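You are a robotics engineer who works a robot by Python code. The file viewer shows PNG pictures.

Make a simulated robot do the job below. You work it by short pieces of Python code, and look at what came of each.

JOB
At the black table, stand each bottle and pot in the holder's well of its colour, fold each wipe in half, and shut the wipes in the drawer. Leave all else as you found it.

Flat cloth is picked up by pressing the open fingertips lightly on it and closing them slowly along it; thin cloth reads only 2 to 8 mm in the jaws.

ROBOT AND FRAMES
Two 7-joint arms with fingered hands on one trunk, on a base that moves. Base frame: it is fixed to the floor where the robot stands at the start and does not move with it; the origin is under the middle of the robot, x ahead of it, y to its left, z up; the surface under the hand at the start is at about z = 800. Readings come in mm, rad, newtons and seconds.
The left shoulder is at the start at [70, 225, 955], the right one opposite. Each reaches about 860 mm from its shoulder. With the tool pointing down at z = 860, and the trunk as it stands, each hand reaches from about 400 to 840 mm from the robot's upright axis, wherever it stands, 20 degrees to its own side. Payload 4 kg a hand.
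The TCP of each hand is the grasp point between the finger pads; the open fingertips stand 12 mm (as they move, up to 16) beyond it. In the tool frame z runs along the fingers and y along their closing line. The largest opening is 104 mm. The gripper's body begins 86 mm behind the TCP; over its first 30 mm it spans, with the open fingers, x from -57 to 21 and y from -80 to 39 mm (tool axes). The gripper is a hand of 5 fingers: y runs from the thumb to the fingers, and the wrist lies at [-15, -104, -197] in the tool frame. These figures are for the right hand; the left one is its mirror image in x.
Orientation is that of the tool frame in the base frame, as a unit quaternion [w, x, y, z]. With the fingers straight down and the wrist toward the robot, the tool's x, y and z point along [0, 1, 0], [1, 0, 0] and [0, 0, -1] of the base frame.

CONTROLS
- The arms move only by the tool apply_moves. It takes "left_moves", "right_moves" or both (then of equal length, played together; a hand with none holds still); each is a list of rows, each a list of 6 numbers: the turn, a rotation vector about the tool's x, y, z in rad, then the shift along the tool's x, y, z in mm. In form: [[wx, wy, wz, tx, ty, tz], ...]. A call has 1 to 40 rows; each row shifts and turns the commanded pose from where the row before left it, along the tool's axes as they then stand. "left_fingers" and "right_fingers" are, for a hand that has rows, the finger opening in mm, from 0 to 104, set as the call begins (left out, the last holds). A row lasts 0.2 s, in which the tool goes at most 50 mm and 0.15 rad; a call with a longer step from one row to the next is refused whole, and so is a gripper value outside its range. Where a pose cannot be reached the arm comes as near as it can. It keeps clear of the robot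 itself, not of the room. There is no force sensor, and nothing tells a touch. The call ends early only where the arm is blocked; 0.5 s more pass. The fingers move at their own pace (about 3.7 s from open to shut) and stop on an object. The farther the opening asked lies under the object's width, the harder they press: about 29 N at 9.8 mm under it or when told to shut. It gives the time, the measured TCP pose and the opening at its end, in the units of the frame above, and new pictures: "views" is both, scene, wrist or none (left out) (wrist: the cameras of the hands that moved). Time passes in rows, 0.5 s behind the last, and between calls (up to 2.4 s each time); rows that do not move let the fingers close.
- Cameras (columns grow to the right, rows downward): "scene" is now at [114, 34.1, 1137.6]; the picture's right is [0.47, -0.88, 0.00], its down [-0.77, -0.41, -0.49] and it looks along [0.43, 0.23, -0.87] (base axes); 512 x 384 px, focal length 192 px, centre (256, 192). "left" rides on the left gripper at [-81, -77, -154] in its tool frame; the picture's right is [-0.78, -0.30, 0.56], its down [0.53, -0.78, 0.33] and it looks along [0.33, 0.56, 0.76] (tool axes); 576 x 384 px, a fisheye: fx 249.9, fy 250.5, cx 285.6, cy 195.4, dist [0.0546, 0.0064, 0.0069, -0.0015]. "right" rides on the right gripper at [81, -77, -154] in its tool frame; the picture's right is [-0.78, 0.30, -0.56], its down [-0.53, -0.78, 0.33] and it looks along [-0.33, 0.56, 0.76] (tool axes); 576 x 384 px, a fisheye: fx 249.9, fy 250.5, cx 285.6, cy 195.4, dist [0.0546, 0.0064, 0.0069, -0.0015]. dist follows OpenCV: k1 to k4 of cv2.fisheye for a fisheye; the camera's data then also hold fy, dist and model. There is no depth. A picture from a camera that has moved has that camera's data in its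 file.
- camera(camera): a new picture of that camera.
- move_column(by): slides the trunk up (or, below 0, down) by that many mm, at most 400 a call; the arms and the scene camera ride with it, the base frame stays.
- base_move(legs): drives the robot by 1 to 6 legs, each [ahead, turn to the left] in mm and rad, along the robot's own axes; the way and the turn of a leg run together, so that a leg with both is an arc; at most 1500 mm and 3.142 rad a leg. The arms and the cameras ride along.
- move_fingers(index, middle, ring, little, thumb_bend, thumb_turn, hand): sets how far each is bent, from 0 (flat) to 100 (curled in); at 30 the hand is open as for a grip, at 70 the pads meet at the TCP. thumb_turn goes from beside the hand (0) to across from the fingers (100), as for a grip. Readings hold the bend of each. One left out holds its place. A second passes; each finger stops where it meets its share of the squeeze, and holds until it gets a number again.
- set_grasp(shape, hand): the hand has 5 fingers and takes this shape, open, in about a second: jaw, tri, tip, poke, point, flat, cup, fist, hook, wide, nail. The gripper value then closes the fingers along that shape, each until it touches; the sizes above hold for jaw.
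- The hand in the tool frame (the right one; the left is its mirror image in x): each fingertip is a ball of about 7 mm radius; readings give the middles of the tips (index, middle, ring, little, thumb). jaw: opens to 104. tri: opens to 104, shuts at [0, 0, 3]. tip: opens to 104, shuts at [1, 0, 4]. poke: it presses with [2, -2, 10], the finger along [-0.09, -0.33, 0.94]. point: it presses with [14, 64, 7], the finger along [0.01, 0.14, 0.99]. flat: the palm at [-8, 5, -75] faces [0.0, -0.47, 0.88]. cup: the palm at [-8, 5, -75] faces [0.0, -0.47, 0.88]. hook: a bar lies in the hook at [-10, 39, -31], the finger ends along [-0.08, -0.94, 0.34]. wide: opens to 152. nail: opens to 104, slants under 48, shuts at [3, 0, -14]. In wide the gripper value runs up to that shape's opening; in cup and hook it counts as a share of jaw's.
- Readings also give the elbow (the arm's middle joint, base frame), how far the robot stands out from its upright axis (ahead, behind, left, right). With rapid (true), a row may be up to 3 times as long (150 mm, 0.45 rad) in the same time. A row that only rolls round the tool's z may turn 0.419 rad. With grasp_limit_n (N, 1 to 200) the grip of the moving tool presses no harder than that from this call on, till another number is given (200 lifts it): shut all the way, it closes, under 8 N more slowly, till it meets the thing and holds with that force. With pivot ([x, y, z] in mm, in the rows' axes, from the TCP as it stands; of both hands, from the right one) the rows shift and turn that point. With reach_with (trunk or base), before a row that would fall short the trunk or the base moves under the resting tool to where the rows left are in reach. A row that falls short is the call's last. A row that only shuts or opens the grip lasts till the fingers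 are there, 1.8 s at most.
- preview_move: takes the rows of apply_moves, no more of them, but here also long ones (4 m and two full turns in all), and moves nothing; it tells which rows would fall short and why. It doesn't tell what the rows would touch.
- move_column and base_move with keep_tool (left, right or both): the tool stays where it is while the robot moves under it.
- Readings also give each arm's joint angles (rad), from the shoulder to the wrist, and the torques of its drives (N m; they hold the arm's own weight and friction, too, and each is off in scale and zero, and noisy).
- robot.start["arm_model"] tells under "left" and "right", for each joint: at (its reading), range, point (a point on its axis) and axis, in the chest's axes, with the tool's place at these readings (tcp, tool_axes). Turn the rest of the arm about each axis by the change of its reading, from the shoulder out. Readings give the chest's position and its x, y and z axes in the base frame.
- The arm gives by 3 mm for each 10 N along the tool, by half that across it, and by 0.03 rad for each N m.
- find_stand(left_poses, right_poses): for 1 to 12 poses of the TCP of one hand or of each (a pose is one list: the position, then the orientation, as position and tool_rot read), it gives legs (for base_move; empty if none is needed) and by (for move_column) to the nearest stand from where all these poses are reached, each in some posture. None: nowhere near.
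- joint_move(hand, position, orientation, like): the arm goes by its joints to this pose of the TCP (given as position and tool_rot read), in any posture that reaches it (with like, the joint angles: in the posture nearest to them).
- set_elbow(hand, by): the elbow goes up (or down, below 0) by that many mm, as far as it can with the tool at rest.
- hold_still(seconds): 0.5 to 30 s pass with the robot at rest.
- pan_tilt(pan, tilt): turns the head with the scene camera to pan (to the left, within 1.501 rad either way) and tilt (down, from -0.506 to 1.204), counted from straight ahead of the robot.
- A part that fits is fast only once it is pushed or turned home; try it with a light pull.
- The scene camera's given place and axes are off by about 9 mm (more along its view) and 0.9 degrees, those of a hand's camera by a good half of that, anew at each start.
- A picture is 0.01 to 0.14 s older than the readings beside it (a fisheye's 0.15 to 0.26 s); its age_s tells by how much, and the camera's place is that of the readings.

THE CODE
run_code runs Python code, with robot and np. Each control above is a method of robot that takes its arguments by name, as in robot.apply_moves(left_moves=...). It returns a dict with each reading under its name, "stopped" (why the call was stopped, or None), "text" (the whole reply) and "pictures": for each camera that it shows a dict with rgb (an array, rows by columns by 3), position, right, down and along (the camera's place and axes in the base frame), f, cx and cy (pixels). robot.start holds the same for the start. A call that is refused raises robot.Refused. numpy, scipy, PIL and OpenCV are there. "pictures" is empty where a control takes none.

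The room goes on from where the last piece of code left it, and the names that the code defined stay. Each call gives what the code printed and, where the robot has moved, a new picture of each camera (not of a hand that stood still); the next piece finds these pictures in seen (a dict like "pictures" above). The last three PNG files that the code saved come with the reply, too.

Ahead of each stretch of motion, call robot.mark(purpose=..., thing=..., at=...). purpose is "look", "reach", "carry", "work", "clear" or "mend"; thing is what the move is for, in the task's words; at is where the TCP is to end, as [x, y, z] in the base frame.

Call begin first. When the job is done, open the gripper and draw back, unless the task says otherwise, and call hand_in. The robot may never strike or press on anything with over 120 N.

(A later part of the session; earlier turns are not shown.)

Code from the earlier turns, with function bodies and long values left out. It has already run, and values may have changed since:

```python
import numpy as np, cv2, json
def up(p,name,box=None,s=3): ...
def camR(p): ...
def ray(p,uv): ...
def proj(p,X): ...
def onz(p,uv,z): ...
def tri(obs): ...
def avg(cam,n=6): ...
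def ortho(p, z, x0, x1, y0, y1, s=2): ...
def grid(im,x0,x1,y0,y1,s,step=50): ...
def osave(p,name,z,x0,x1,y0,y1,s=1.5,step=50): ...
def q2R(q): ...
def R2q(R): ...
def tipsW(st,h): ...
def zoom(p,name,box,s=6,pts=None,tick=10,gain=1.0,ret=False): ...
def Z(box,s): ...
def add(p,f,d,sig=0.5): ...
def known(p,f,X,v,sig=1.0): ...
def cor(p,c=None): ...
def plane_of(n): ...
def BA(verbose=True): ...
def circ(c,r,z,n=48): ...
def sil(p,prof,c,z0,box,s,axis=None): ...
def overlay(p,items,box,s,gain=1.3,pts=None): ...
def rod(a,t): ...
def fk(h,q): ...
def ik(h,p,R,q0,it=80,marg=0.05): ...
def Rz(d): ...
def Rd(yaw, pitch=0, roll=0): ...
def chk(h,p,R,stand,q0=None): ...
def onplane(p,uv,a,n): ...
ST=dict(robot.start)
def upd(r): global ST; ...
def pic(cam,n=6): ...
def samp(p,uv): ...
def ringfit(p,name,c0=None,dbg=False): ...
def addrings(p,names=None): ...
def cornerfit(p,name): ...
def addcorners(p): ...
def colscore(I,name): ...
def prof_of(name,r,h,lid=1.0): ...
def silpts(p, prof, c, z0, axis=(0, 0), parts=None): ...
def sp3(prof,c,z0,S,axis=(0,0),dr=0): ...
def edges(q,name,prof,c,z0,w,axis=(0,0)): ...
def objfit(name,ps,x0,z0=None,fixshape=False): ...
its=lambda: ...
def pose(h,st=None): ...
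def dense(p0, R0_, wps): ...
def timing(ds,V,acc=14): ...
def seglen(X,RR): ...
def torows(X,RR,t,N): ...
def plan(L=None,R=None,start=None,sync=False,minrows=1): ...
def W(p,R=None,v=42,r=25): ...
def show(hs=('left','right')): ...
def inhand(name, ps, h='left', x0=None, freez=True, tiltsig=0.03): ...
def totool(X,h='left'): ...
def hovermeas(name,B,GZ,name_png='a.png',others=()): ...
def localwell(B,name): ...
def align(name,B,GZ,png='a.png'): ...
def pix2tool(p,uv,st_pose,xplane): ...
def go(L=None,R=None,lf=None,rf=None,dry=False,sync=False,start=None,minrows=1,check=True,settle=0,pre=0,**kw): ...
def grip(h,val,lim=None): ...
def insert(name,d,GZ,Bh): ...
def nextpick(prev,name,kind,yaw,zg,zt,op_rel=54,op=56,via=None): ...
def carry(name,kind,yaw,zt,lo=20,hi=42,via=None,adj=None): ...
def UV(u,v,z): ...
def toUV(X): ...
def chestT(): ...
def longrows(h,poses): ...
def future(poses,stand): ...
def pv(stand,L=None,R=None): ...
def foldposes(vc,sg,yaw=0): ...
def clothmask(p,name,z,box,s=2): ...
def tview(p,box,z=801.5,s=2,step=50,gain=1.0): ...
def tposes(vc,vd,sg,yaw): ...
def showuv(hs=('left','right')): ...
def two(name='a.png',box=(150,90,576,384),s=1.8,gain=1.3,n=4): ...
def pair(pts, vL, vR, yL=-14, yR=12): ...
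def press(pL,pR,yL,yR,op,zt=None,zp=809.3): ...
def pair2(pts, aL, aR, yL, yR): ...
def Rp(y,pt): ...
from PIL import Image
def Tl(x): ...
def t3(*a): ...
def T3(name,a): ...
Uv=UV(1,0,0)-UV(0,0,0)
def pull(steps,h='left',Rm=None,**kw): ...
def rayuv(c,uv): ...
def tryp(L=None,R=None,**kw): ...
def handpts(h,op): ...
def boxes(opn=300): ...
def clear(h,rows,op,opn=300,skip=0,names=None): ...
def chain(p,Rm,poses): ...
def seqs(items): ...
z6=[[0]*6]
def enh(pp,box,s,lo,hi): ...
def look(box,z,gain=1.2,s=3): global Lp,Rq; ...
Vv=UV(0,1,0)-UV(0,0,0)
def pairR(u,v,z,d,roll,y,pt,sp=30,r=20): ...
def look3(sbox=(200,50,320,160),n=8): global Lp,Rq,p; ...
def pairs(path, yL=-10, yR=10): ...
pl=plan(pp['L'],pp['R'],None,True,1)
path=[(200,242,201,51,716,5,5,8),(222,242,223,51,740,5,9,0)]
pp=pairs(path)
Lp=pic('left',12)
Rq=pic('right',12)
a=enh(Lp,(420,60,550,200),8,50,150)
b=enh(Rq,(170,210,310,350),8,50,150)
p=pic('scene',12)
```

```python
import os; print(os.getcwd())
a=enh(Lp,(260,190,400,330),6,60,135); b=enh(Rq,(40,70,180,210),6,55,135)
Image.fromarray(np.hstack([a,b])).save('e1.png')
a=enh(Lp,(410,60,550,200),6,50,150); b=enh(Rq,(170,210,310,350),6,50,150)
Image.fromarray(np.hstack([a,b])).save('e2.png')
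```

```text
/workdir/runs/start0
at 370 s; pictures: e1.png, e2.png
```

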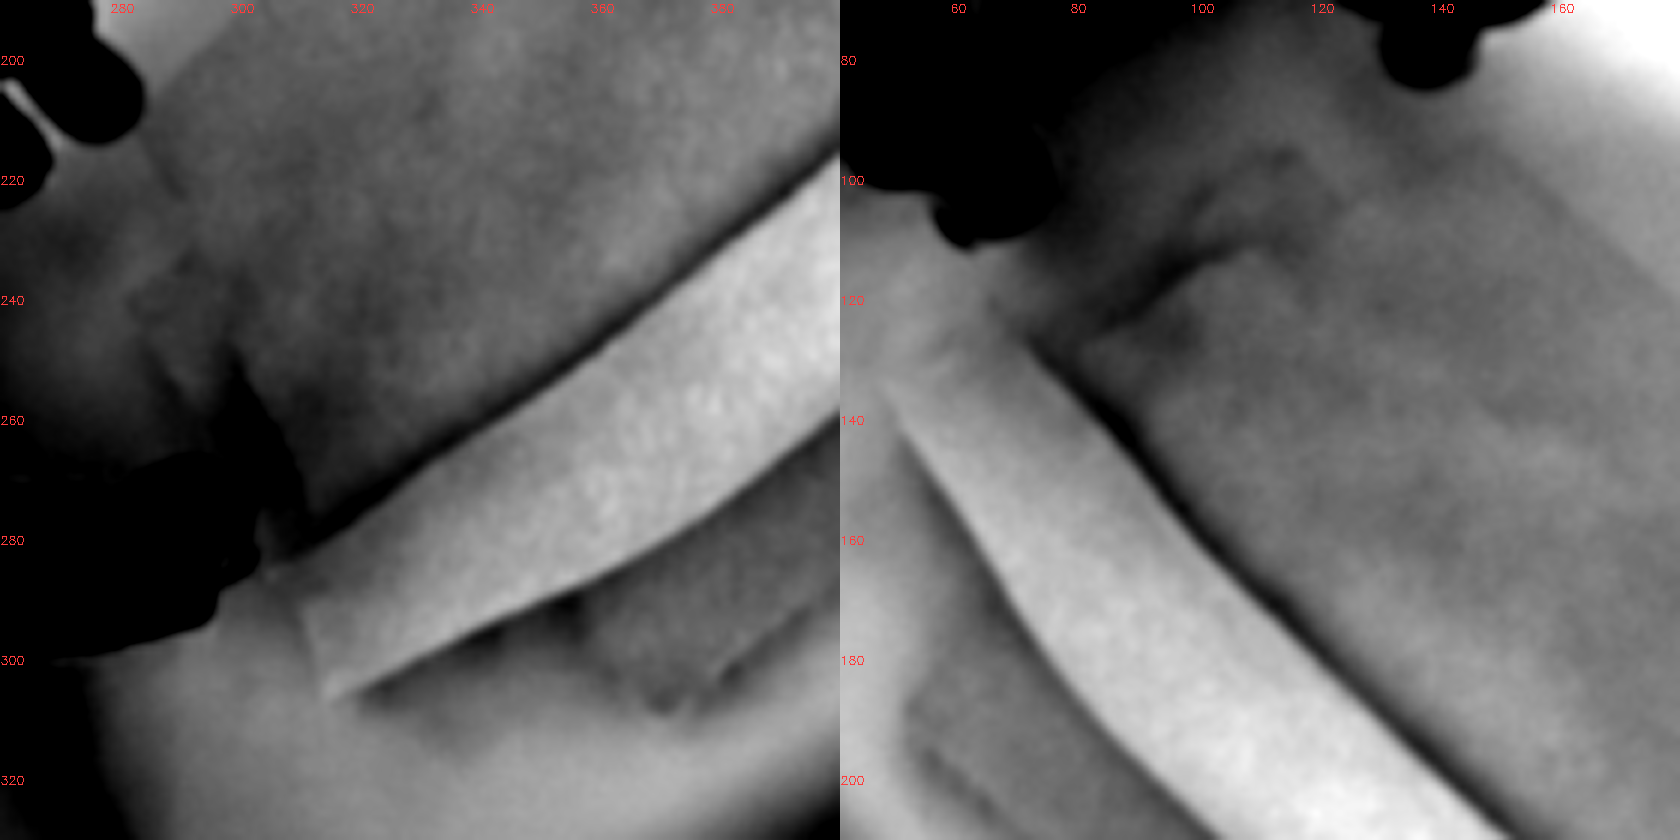

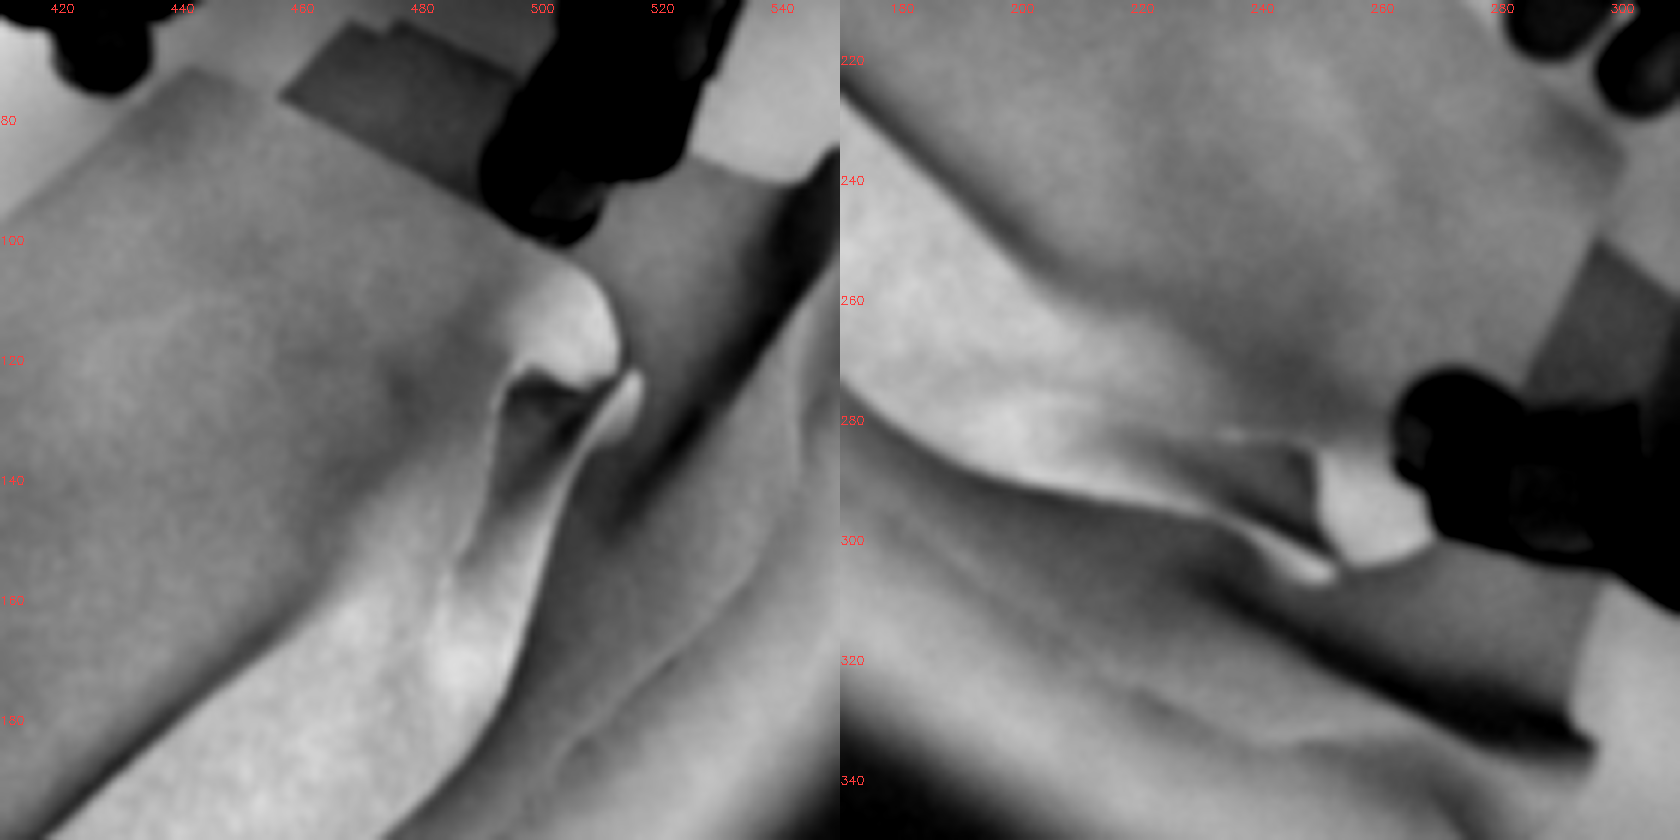

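```python
for h in ('left','right'): print(h,[toUV(x).round(1).tolist() for x in tipsW(ST,h)])
def two(pts):
    # (uL,vL,zL,uR,vR,zR,pitch,speed,radius)
    return dict(L=[W(UV(*q[0:3]),Rp(-10,q[6]),v=q[7],r=q[8]) for q in pts],R=[W(UV(*q[3:6]),Rp(10,q[6]),v=q[7],r=q[8]) for q in pts])
pts=[(247,231,712,247,45,714,8,14,8),(247,231,692,247,45,694,8,7,0),(247,231,686.5,247,45,689,8,3,0)]
pp=two(pts); print(tryp(pp['L'],pp['R'],sync=True))
pts2=pts+[(204,249,686.5,204,63,689,8,4,0)]
pp2=two(pts2); print(tryp(pp2['L'],pp2['R'],sync=True))
pl=plan(pp2['L'],pp2['R'],None,True,1)
for h in pl: print(clear(h,pl[h][0],44))
```

```text
left [[249.6, 230.8, 738.4], [252.1, 247.6, 738.8], [254.8, 263.2, 743.7], [259.9, 278.4, 755.9], [191.9, 247.0, 735.0]]
right [[250.2, 63.1, 738.5], [253.6, 45.5, 738.8], [256.3, 30.2, 741.9], [261.3, 15.0, 755.9], [193.8, 46.6, 734.9]]
(8, 'every row is in reach')
(20, 'every row is in reach')
{'front': (18.2, 19, [-0.0, -60.0, -100.0]), 'sideL': (16.1, 19, [38.0, -45.0, -105.0]), 'floor': (-1.6, 8, [-0.0, -30.0, 3.0])}
{'front': (19.0, 19, [0.0, -60.0, -100.0]), 'floor': (0.9, 8, [0.0, -30.0, 3.0])}
at 370 s; pictures: scene
```

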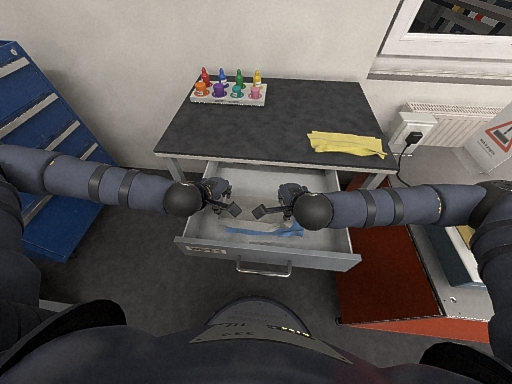

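```python
robot.mark(purpose="work",thing="white wipe",at=UV(247,231,686.5).tolist())
r=go(**pp,sync=True,settle=2); showuv()
look((130,380,-60,330),679,gain=1.3)
L0,R0p=Lp,Rq
```

```text
left [214.2 260.4 688.8] yaw/pitch/roll [-3.   7.7  1.8] open 44.6 elbow [17.0, 551.0, 997.0] q [1.37, 0.8, -2.03, 2.18, 0.23, -1.16, 1.68]
right [238.6  76.3 690.2] yaw/pitch/roll [17.7  7.6 -1.7] open 42.7 elbow [162.0, -267.0, 959.0] q [1.26, 0.55, -1.88, 2.09, -2.85, 1.34, -1.48]
t 371.8 base [-229.5, 71.3, 0.132] chest z 1054.1
left uv [246.4 230.2 688.8] ypr [-10.5   7.7   1.8] open 44.6 tips z [688.4 689.1 694.2 706.7 681.6] tq [11.58, 1.12, 4.57, 1.16, -0.44, -0.03, -0.04]
right uv [246.5  44.5 690.2] ypr [10.2  7.6 -1.7] open 42.7 tips z [689.6 690.3 693.7 708.2 683.6] tq [13.44, 0.01, 4.45, 2.42, -0.49, -0.05, 0.1]
at 372 s; pictures: scene, right, left, t.png, lr.png
```

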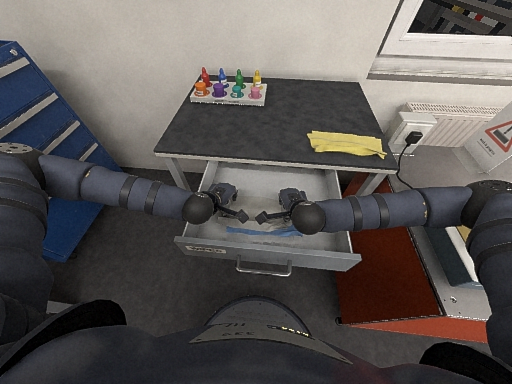

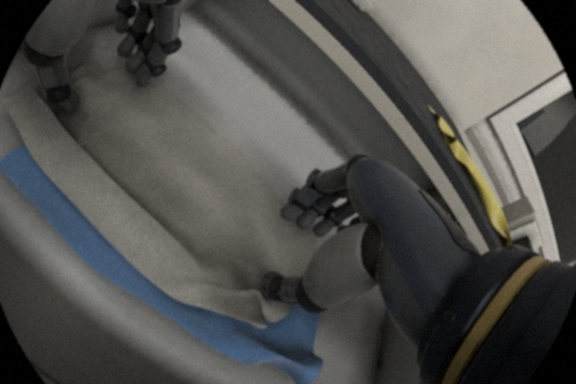

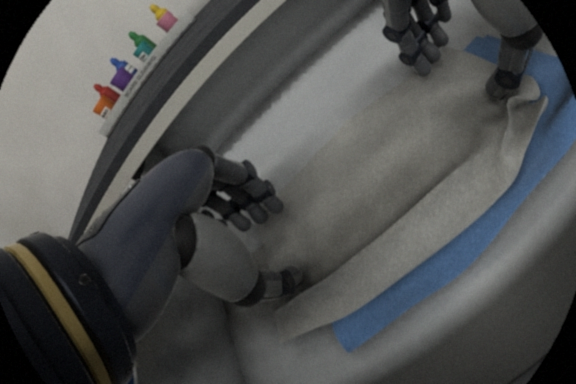

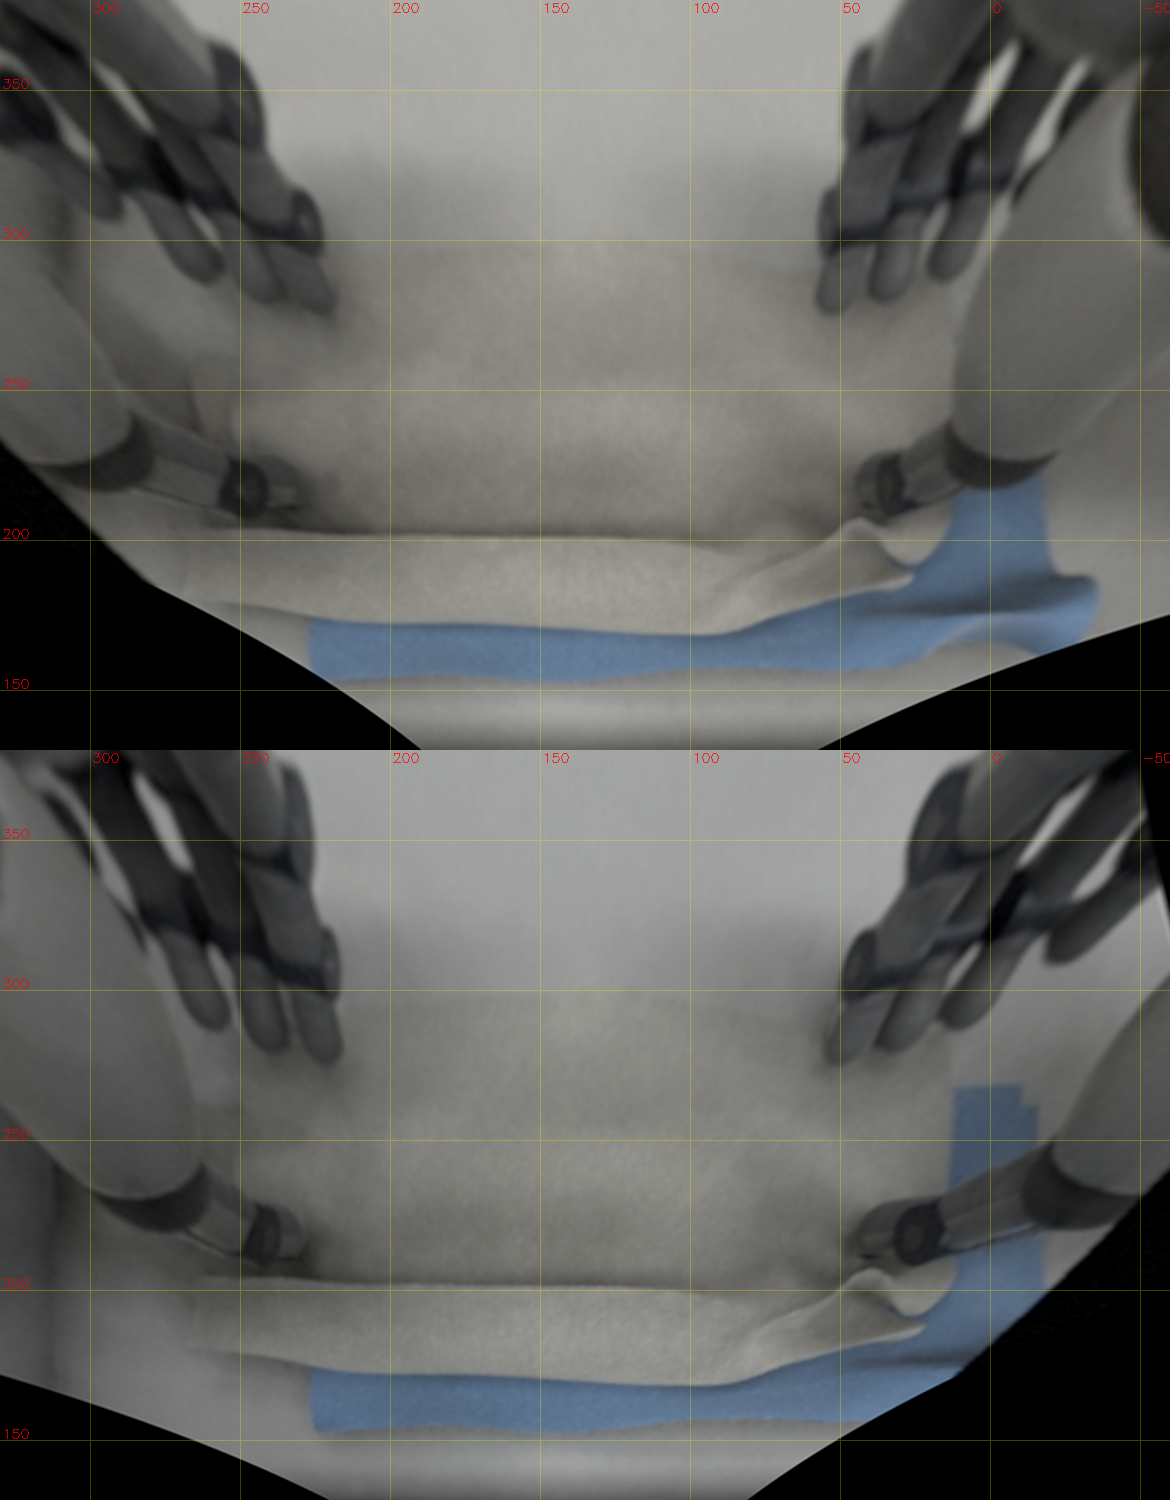

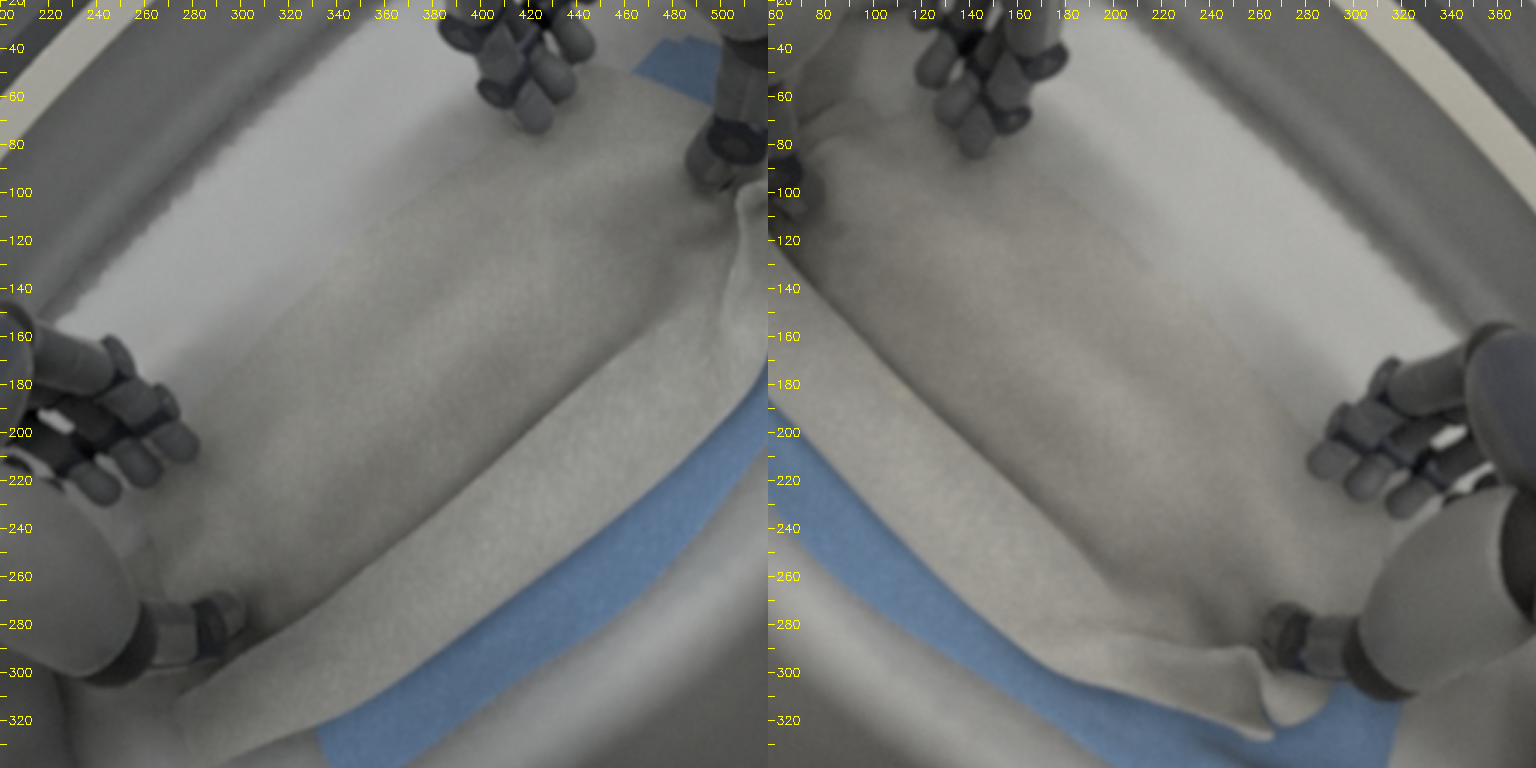

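```python
def slide2(steps,pitch=8,settle=1,**kw):
    # steps: list of ((duL,dvL,dzL),(duR,dvR,dzR)) per row, from the commanded pose
    a={}
    for i,(h,y) in enumerate((('left',-10),('right',10))):
        Rm=Rp(y,pitch)
        a[h+'_moves']=[[0,0,0]+(Rm.T@(Uv*s[i][0]+Vv*s[i][1]+np.array([0,0,s[i][2]]))).tolist() for s in steps]+[[0.]*6]*settle
    t=robot.preview_move(**a)['text']; assert t.startswith('every row'),t
    r=upd(robot.apply_moves(**a,**kw)); print(r['stopped']); showuv(); return r
print(Uv,Vv)
robot.mark(purpose="work",thing="white wipe",at=UV(204,249,686.5).tolist())
r=slide2([((-3.5,1.5,0),(-3.5,1.5,0))]*4,settle=1)
look((130,380,-60,330),679,gain=1.3)
```

```text
[1.  0.1 0. ] [-0.1  1.   0. ]
None
left uv [233.6 236.  689.5] ypr [-10.5   7.9   1.7] open 43.4 tips z [689.2 689.8 694.9 707.4 681.6] tq [10.46, 0.86, 3.78, 1.63, -0.16, -0.07, -0.08]
right uv [232.6  50.3 690.2] ypr [10.2  7.6 -1.7] open 41.9 tips z [689.6 690.3 693.7 708.2 683.7] tq [12.9, -0.66, 4.23, 2.61, -0.24, -0.07, 0.13]
at 373 s; pictures: scene, right, left, t.png, lr.png
```

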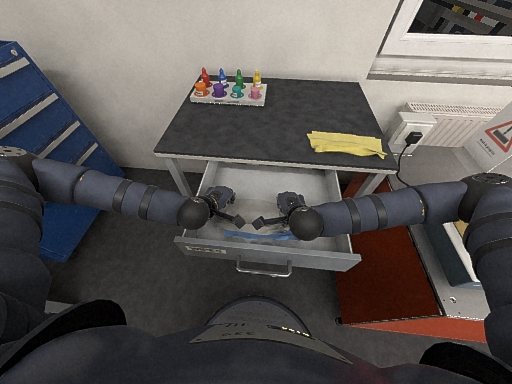

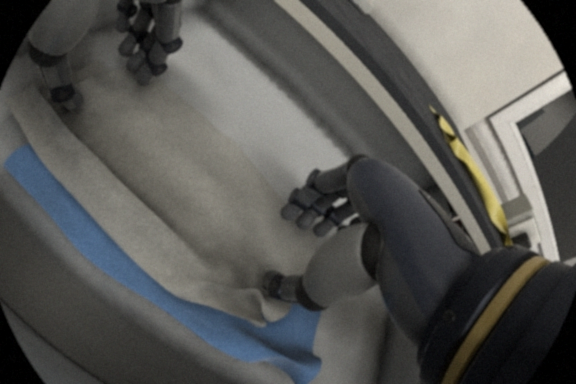

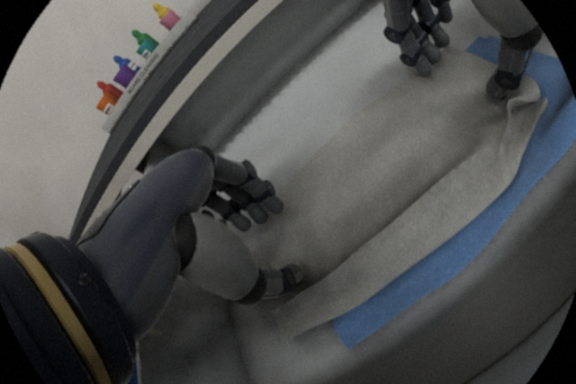

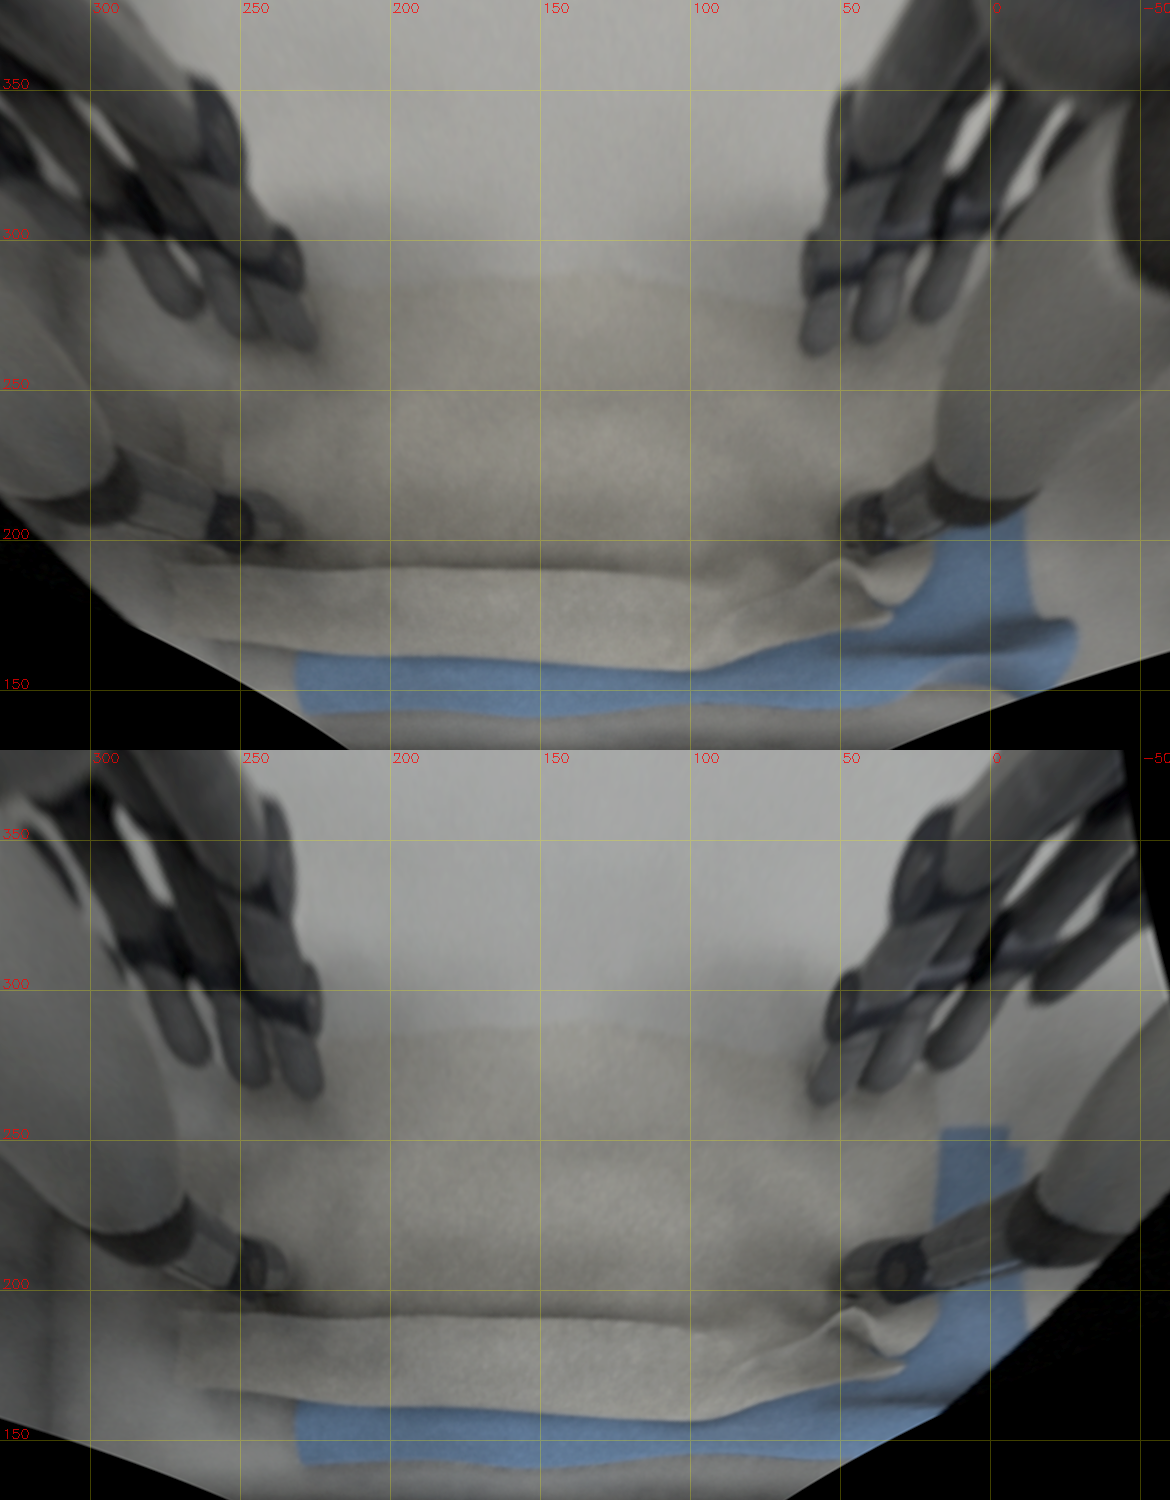

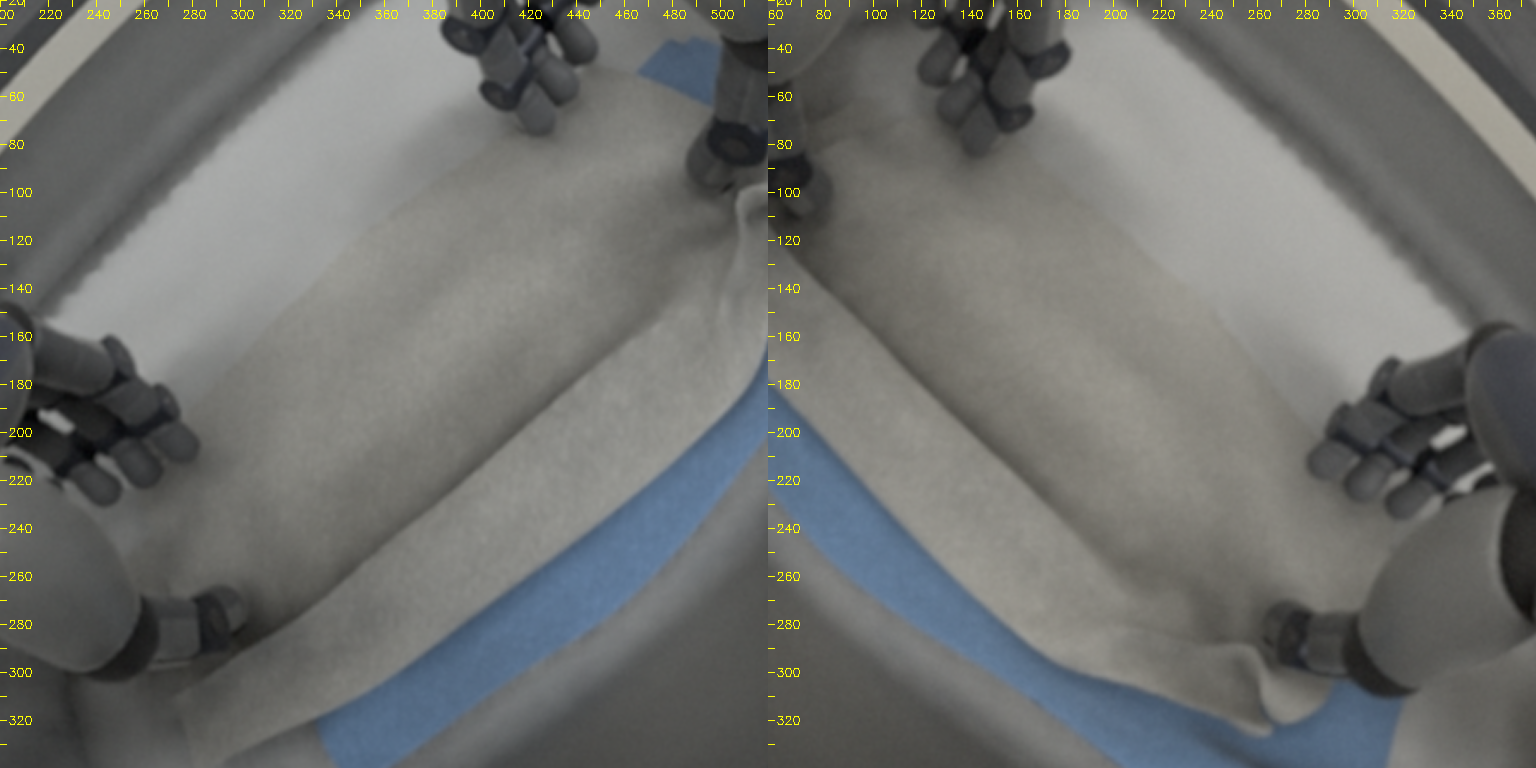

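```python
robot.mark(purpose="mend",thing="white wipe",at=UV(208,243,722).tolist())
r=slide2([((4,-1.15,0),(4,-1.15,0))]*7+[((0,0,4),(0,0,4)),((0,0,8),(0,0,8))],settle=0)
pts=[(252,232,728,252,44,730,6,14,14),(208,243,728,208,48,730,3,14,0)]
pp=two(pts); print(tryp(pp['L'],pp['R'],sync=True))
r=go(**pp,sync=True,settle=2,lf=40,rf=40); showuv()
look((140,360,-60,330),679,gain=1.3)
```

```text
None
left uv [260.7 229.4 697.7] ypr [-10.5   7.8   1.8] open 44.5 tips z [697.3 698.  703.1 715.6 690.9] tq [14.08, 1.18, 6.42, 2.32, -0.99, -0.13, 0.06]
right uv [261.   42.3 700.9] ypr [10.1  7.6 -1.8] open 42.5 tips z [700.3 701.  704.5 719.  693.7] tq [14.71, -0.1, 5.45, 2.67, -0.72, 0.12, 0.12]
(6, 'every row is in reach')
left [175.1 267.9 728. ] yaw/pitch/roll [-2.4  3.2  0.3] open 40.7 elbow [-4.0, 572.0, 1024.0] q [1.48, 0.9, -2.02, 2.35, 0.4, -1.2, 1.63]
right [200.1  74.8 730. ] yaw/pitch/roll [17.9  3.1 -0.4] open 41.0 elbow [171.0, -266.0, 992.0] q [1.38, 0.55, -1.88, 2.25, -2.67, 1.42, -1.44]
t 377.4 base [-229.5, 71.3, 0.132] chest z 1052.9
left uv [208.6 242.8 728. ] ypr [-9.9  3.2  0.3] open 40.7 tips z [725.7 726.  729.2 742.9 723.2] tq [11.88, -0.09, 6.06, 1.39, -0.8, 0.01, 0.04]
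right uv [208.2  48.  730. ] ypr [10.4  3.1 -0.4] open 41.0 tips z [727.  727.6 730.4 744.  725.4] tq [13.4, -0.1, 5.35, 2.59, -0.75, 0.12, 0.19]
at 377 s; pictures: scene, right, left, t.png, lr.png
```

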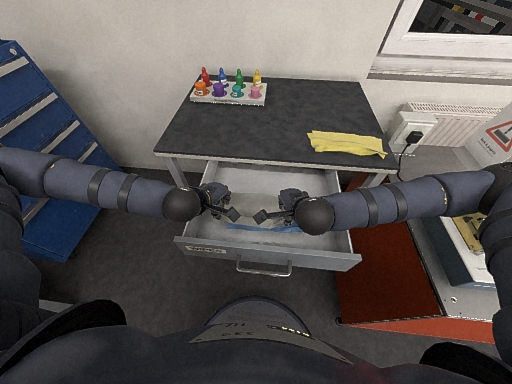

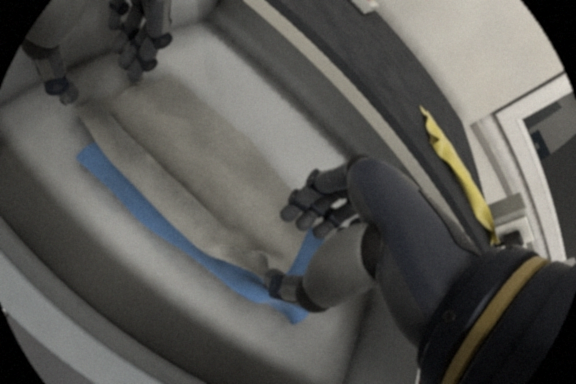

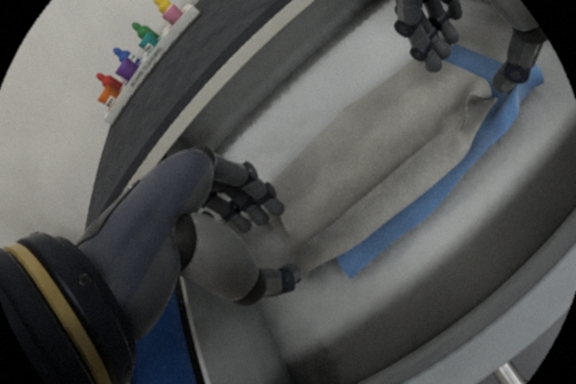

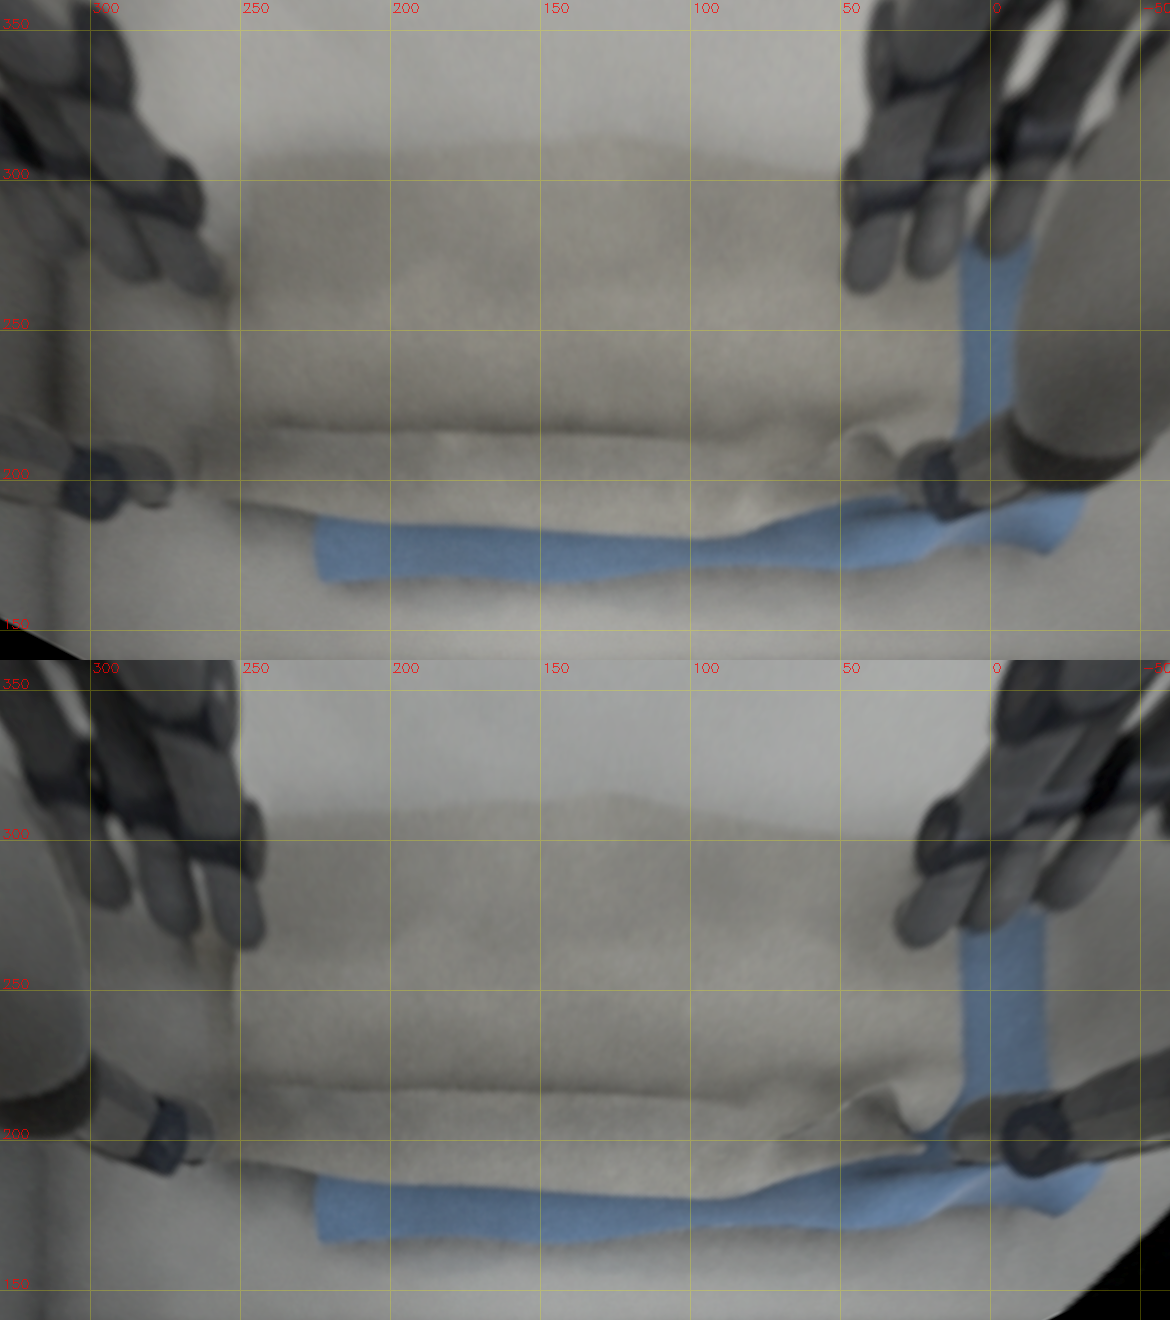

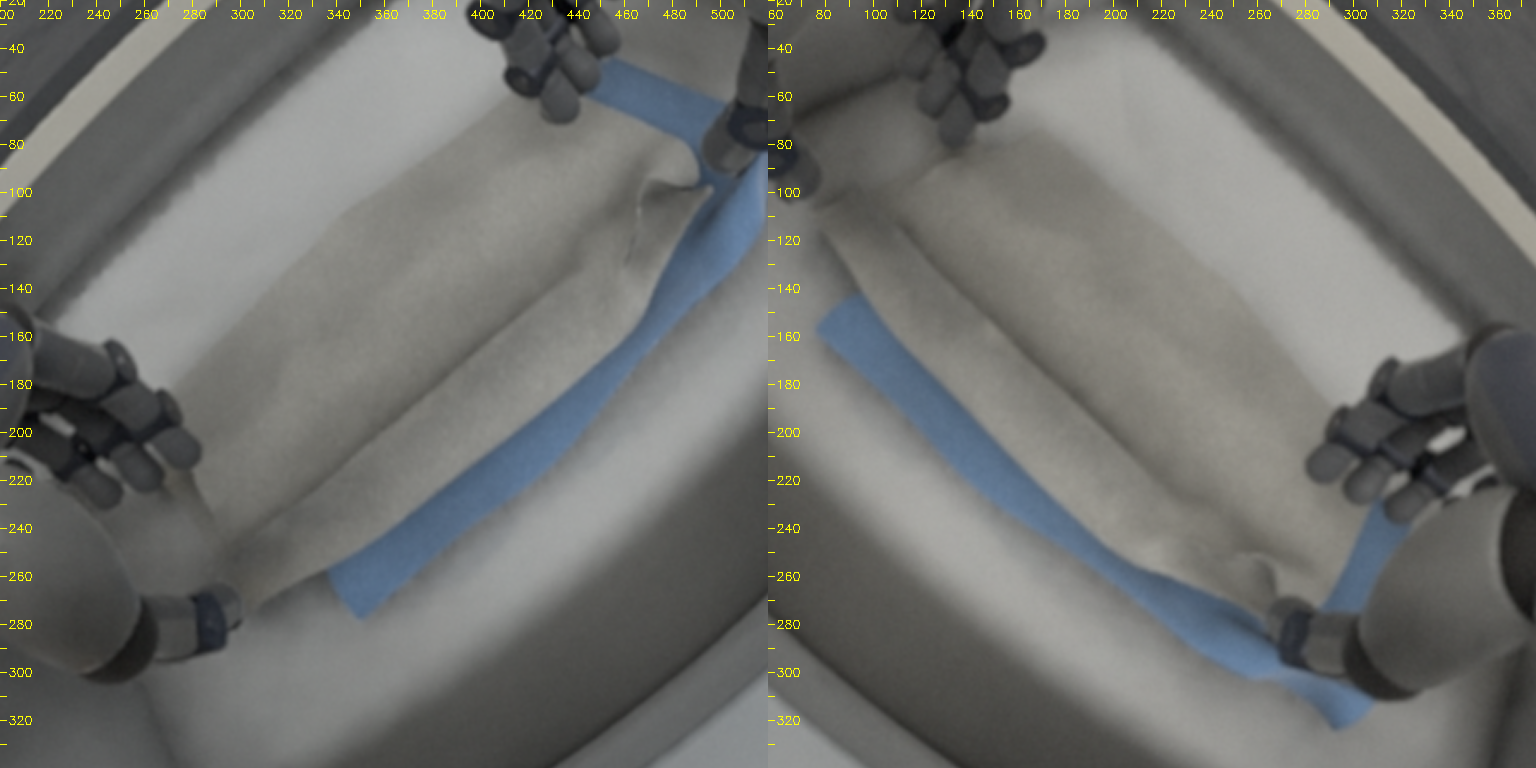

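```python
Lp=pic('left',10); Rq=pic('right',10)
print(toUV(np.array(Lp['position'])),toUV(np.array(Rq['position'])))
a=zoom(Lp,'x',(420,50,540,170),s=7,gain=1.3,ret=True); b=zoom(Rq,'x',(190,210,310,330),s=7,gain=1.3,ret=True)
Image.fromarray(np.hstack([a,b]).astype(np.uint8)).save('e3.png')
T3('ear1',[(cor(Lp),(470,94)),(cor(Rq),(259,251))])
T3('blue corner',[(cor(Lp),(351,277.5)),(cor(Rq),(77,157))])
T3('kink',[(cor(Lp),(466,155)),(cor(Rq),(205,253))])
```

```text
[111.5 177.1 877.5] [108.6 113.5 878.7]
ear1 [197.4  59.9 716.1] [[0.6, 0.4], [0.4, -0.6]]
blue corner [167.1 222.9 677.9] [[-0.6, -0.7], [-0.6, 0.7]]
kink [178.9  88.6 684.7] [[-0.4, -0.3], [-0.3, 0.4]]
at 377 s; pictures: e3.png
```

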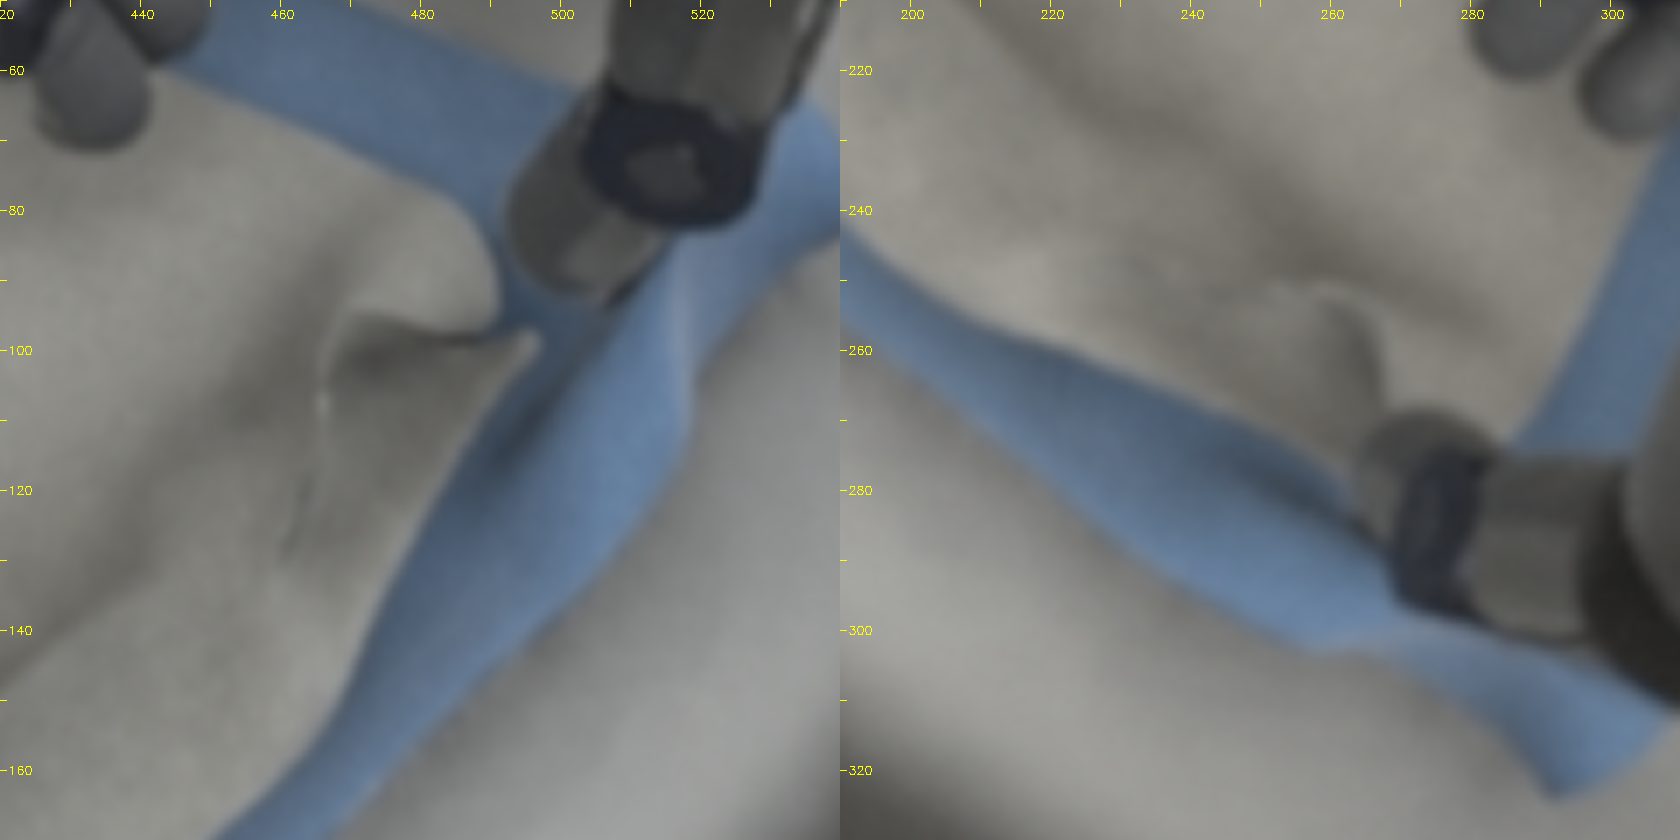

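```python
pts=[(205,245,692,203,56,705,2,14,0),(205,245,683.6,203,56,699,2,4,0)]
pp=two(pts); print(tryp(pp['L'],pp['R'],sync=True))
pl=plan(pp['L'],pp['R'],None,True,1)
for h in pl: print(clear(h,pl[h][0],40))
robot.mark(purpose="mend",thing="white wipe",at=UV(205,245,684).tolist())
r=go(**pp,sync=True); showuv()
r=upd(robot.apply_moves(left_moves=z6*9,right_moves=z6*9,left_fingers=0,right_fingers=0,grasp_limit_n=18)); showuv()
look((140,360,-60,330),679,gain=1.3)
```

```text
(6, 'every row is in reach')
{'front': (29.9, 5, [-0.0, -60.0, -100.0]), 'sideL': (20.3, 5, [38.0, -45.0, -105.0]), 'floor': (-1.4, 5, [-0.0, -28.0, 3.0])}
{'front': (34.8, 5, [0.0, -60.0, -100.0]), 'floor': (14.0, 5, [0.0, -28.0, 3.0])}
left [171.3 269.3 684.3] yaw/pitch/roll [-2.4  1.7  0.4] open 40.7 elbow [1.0, 565.0, 1003.0] q [1.38, 0.86, -2.06, 2.27, 0.3, -1.16, 1.67]
right [193.3  82.3 698.8] yaw/pitch/roll [17.4  2.1 -0.4] open 41.0 elbow [171.0, -253.0, 973.0] q [1.31, 0.51, -1.91, 2.18, -2.73, 1.41, -1.41]
t 378.9 base [-229.5, 71.3, 0.132] chest z 1054.9
left uv [205.  244.6 684.3] ypr [-9.9  1.7  0.4] open 40.7 tips z [681.2 681.7 684.8 698.6 680.3] tq [11.04, 1.2, 5.2, 2.57, -0.66, -0.14, 0.07]
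right uv [202.4  56.4 698.8] ypr [ 9.9  2.1 -0.4] open 41.0 tips z [695.3 695.9 698.7 712.3 694.7] tq [13.29, -0.52, 5.03, 2.68, -0.87, 0.0, 0.19]
left uv [204.7 244.9 685.4] ypr [-9.9  1.7  0.4] open 0.0 tips z [682.  680.5 684.6 697.4 681.5] tq [10.8, 0.74, 4.2, 2.05, -0.33, 0.19, 0.04]
right uv [202.3  56.4 699.1] ypr [ 9.9  2.1 -0.4] open 0.0 tips z [695.2 694.6 698.7 711.8 696.4] tq [13.48, -0.17, 4.68, 2.59, -0.69, 0.08, 0.09]
at 383 s; pictures: scene, right, left, t.png, lr.png
```

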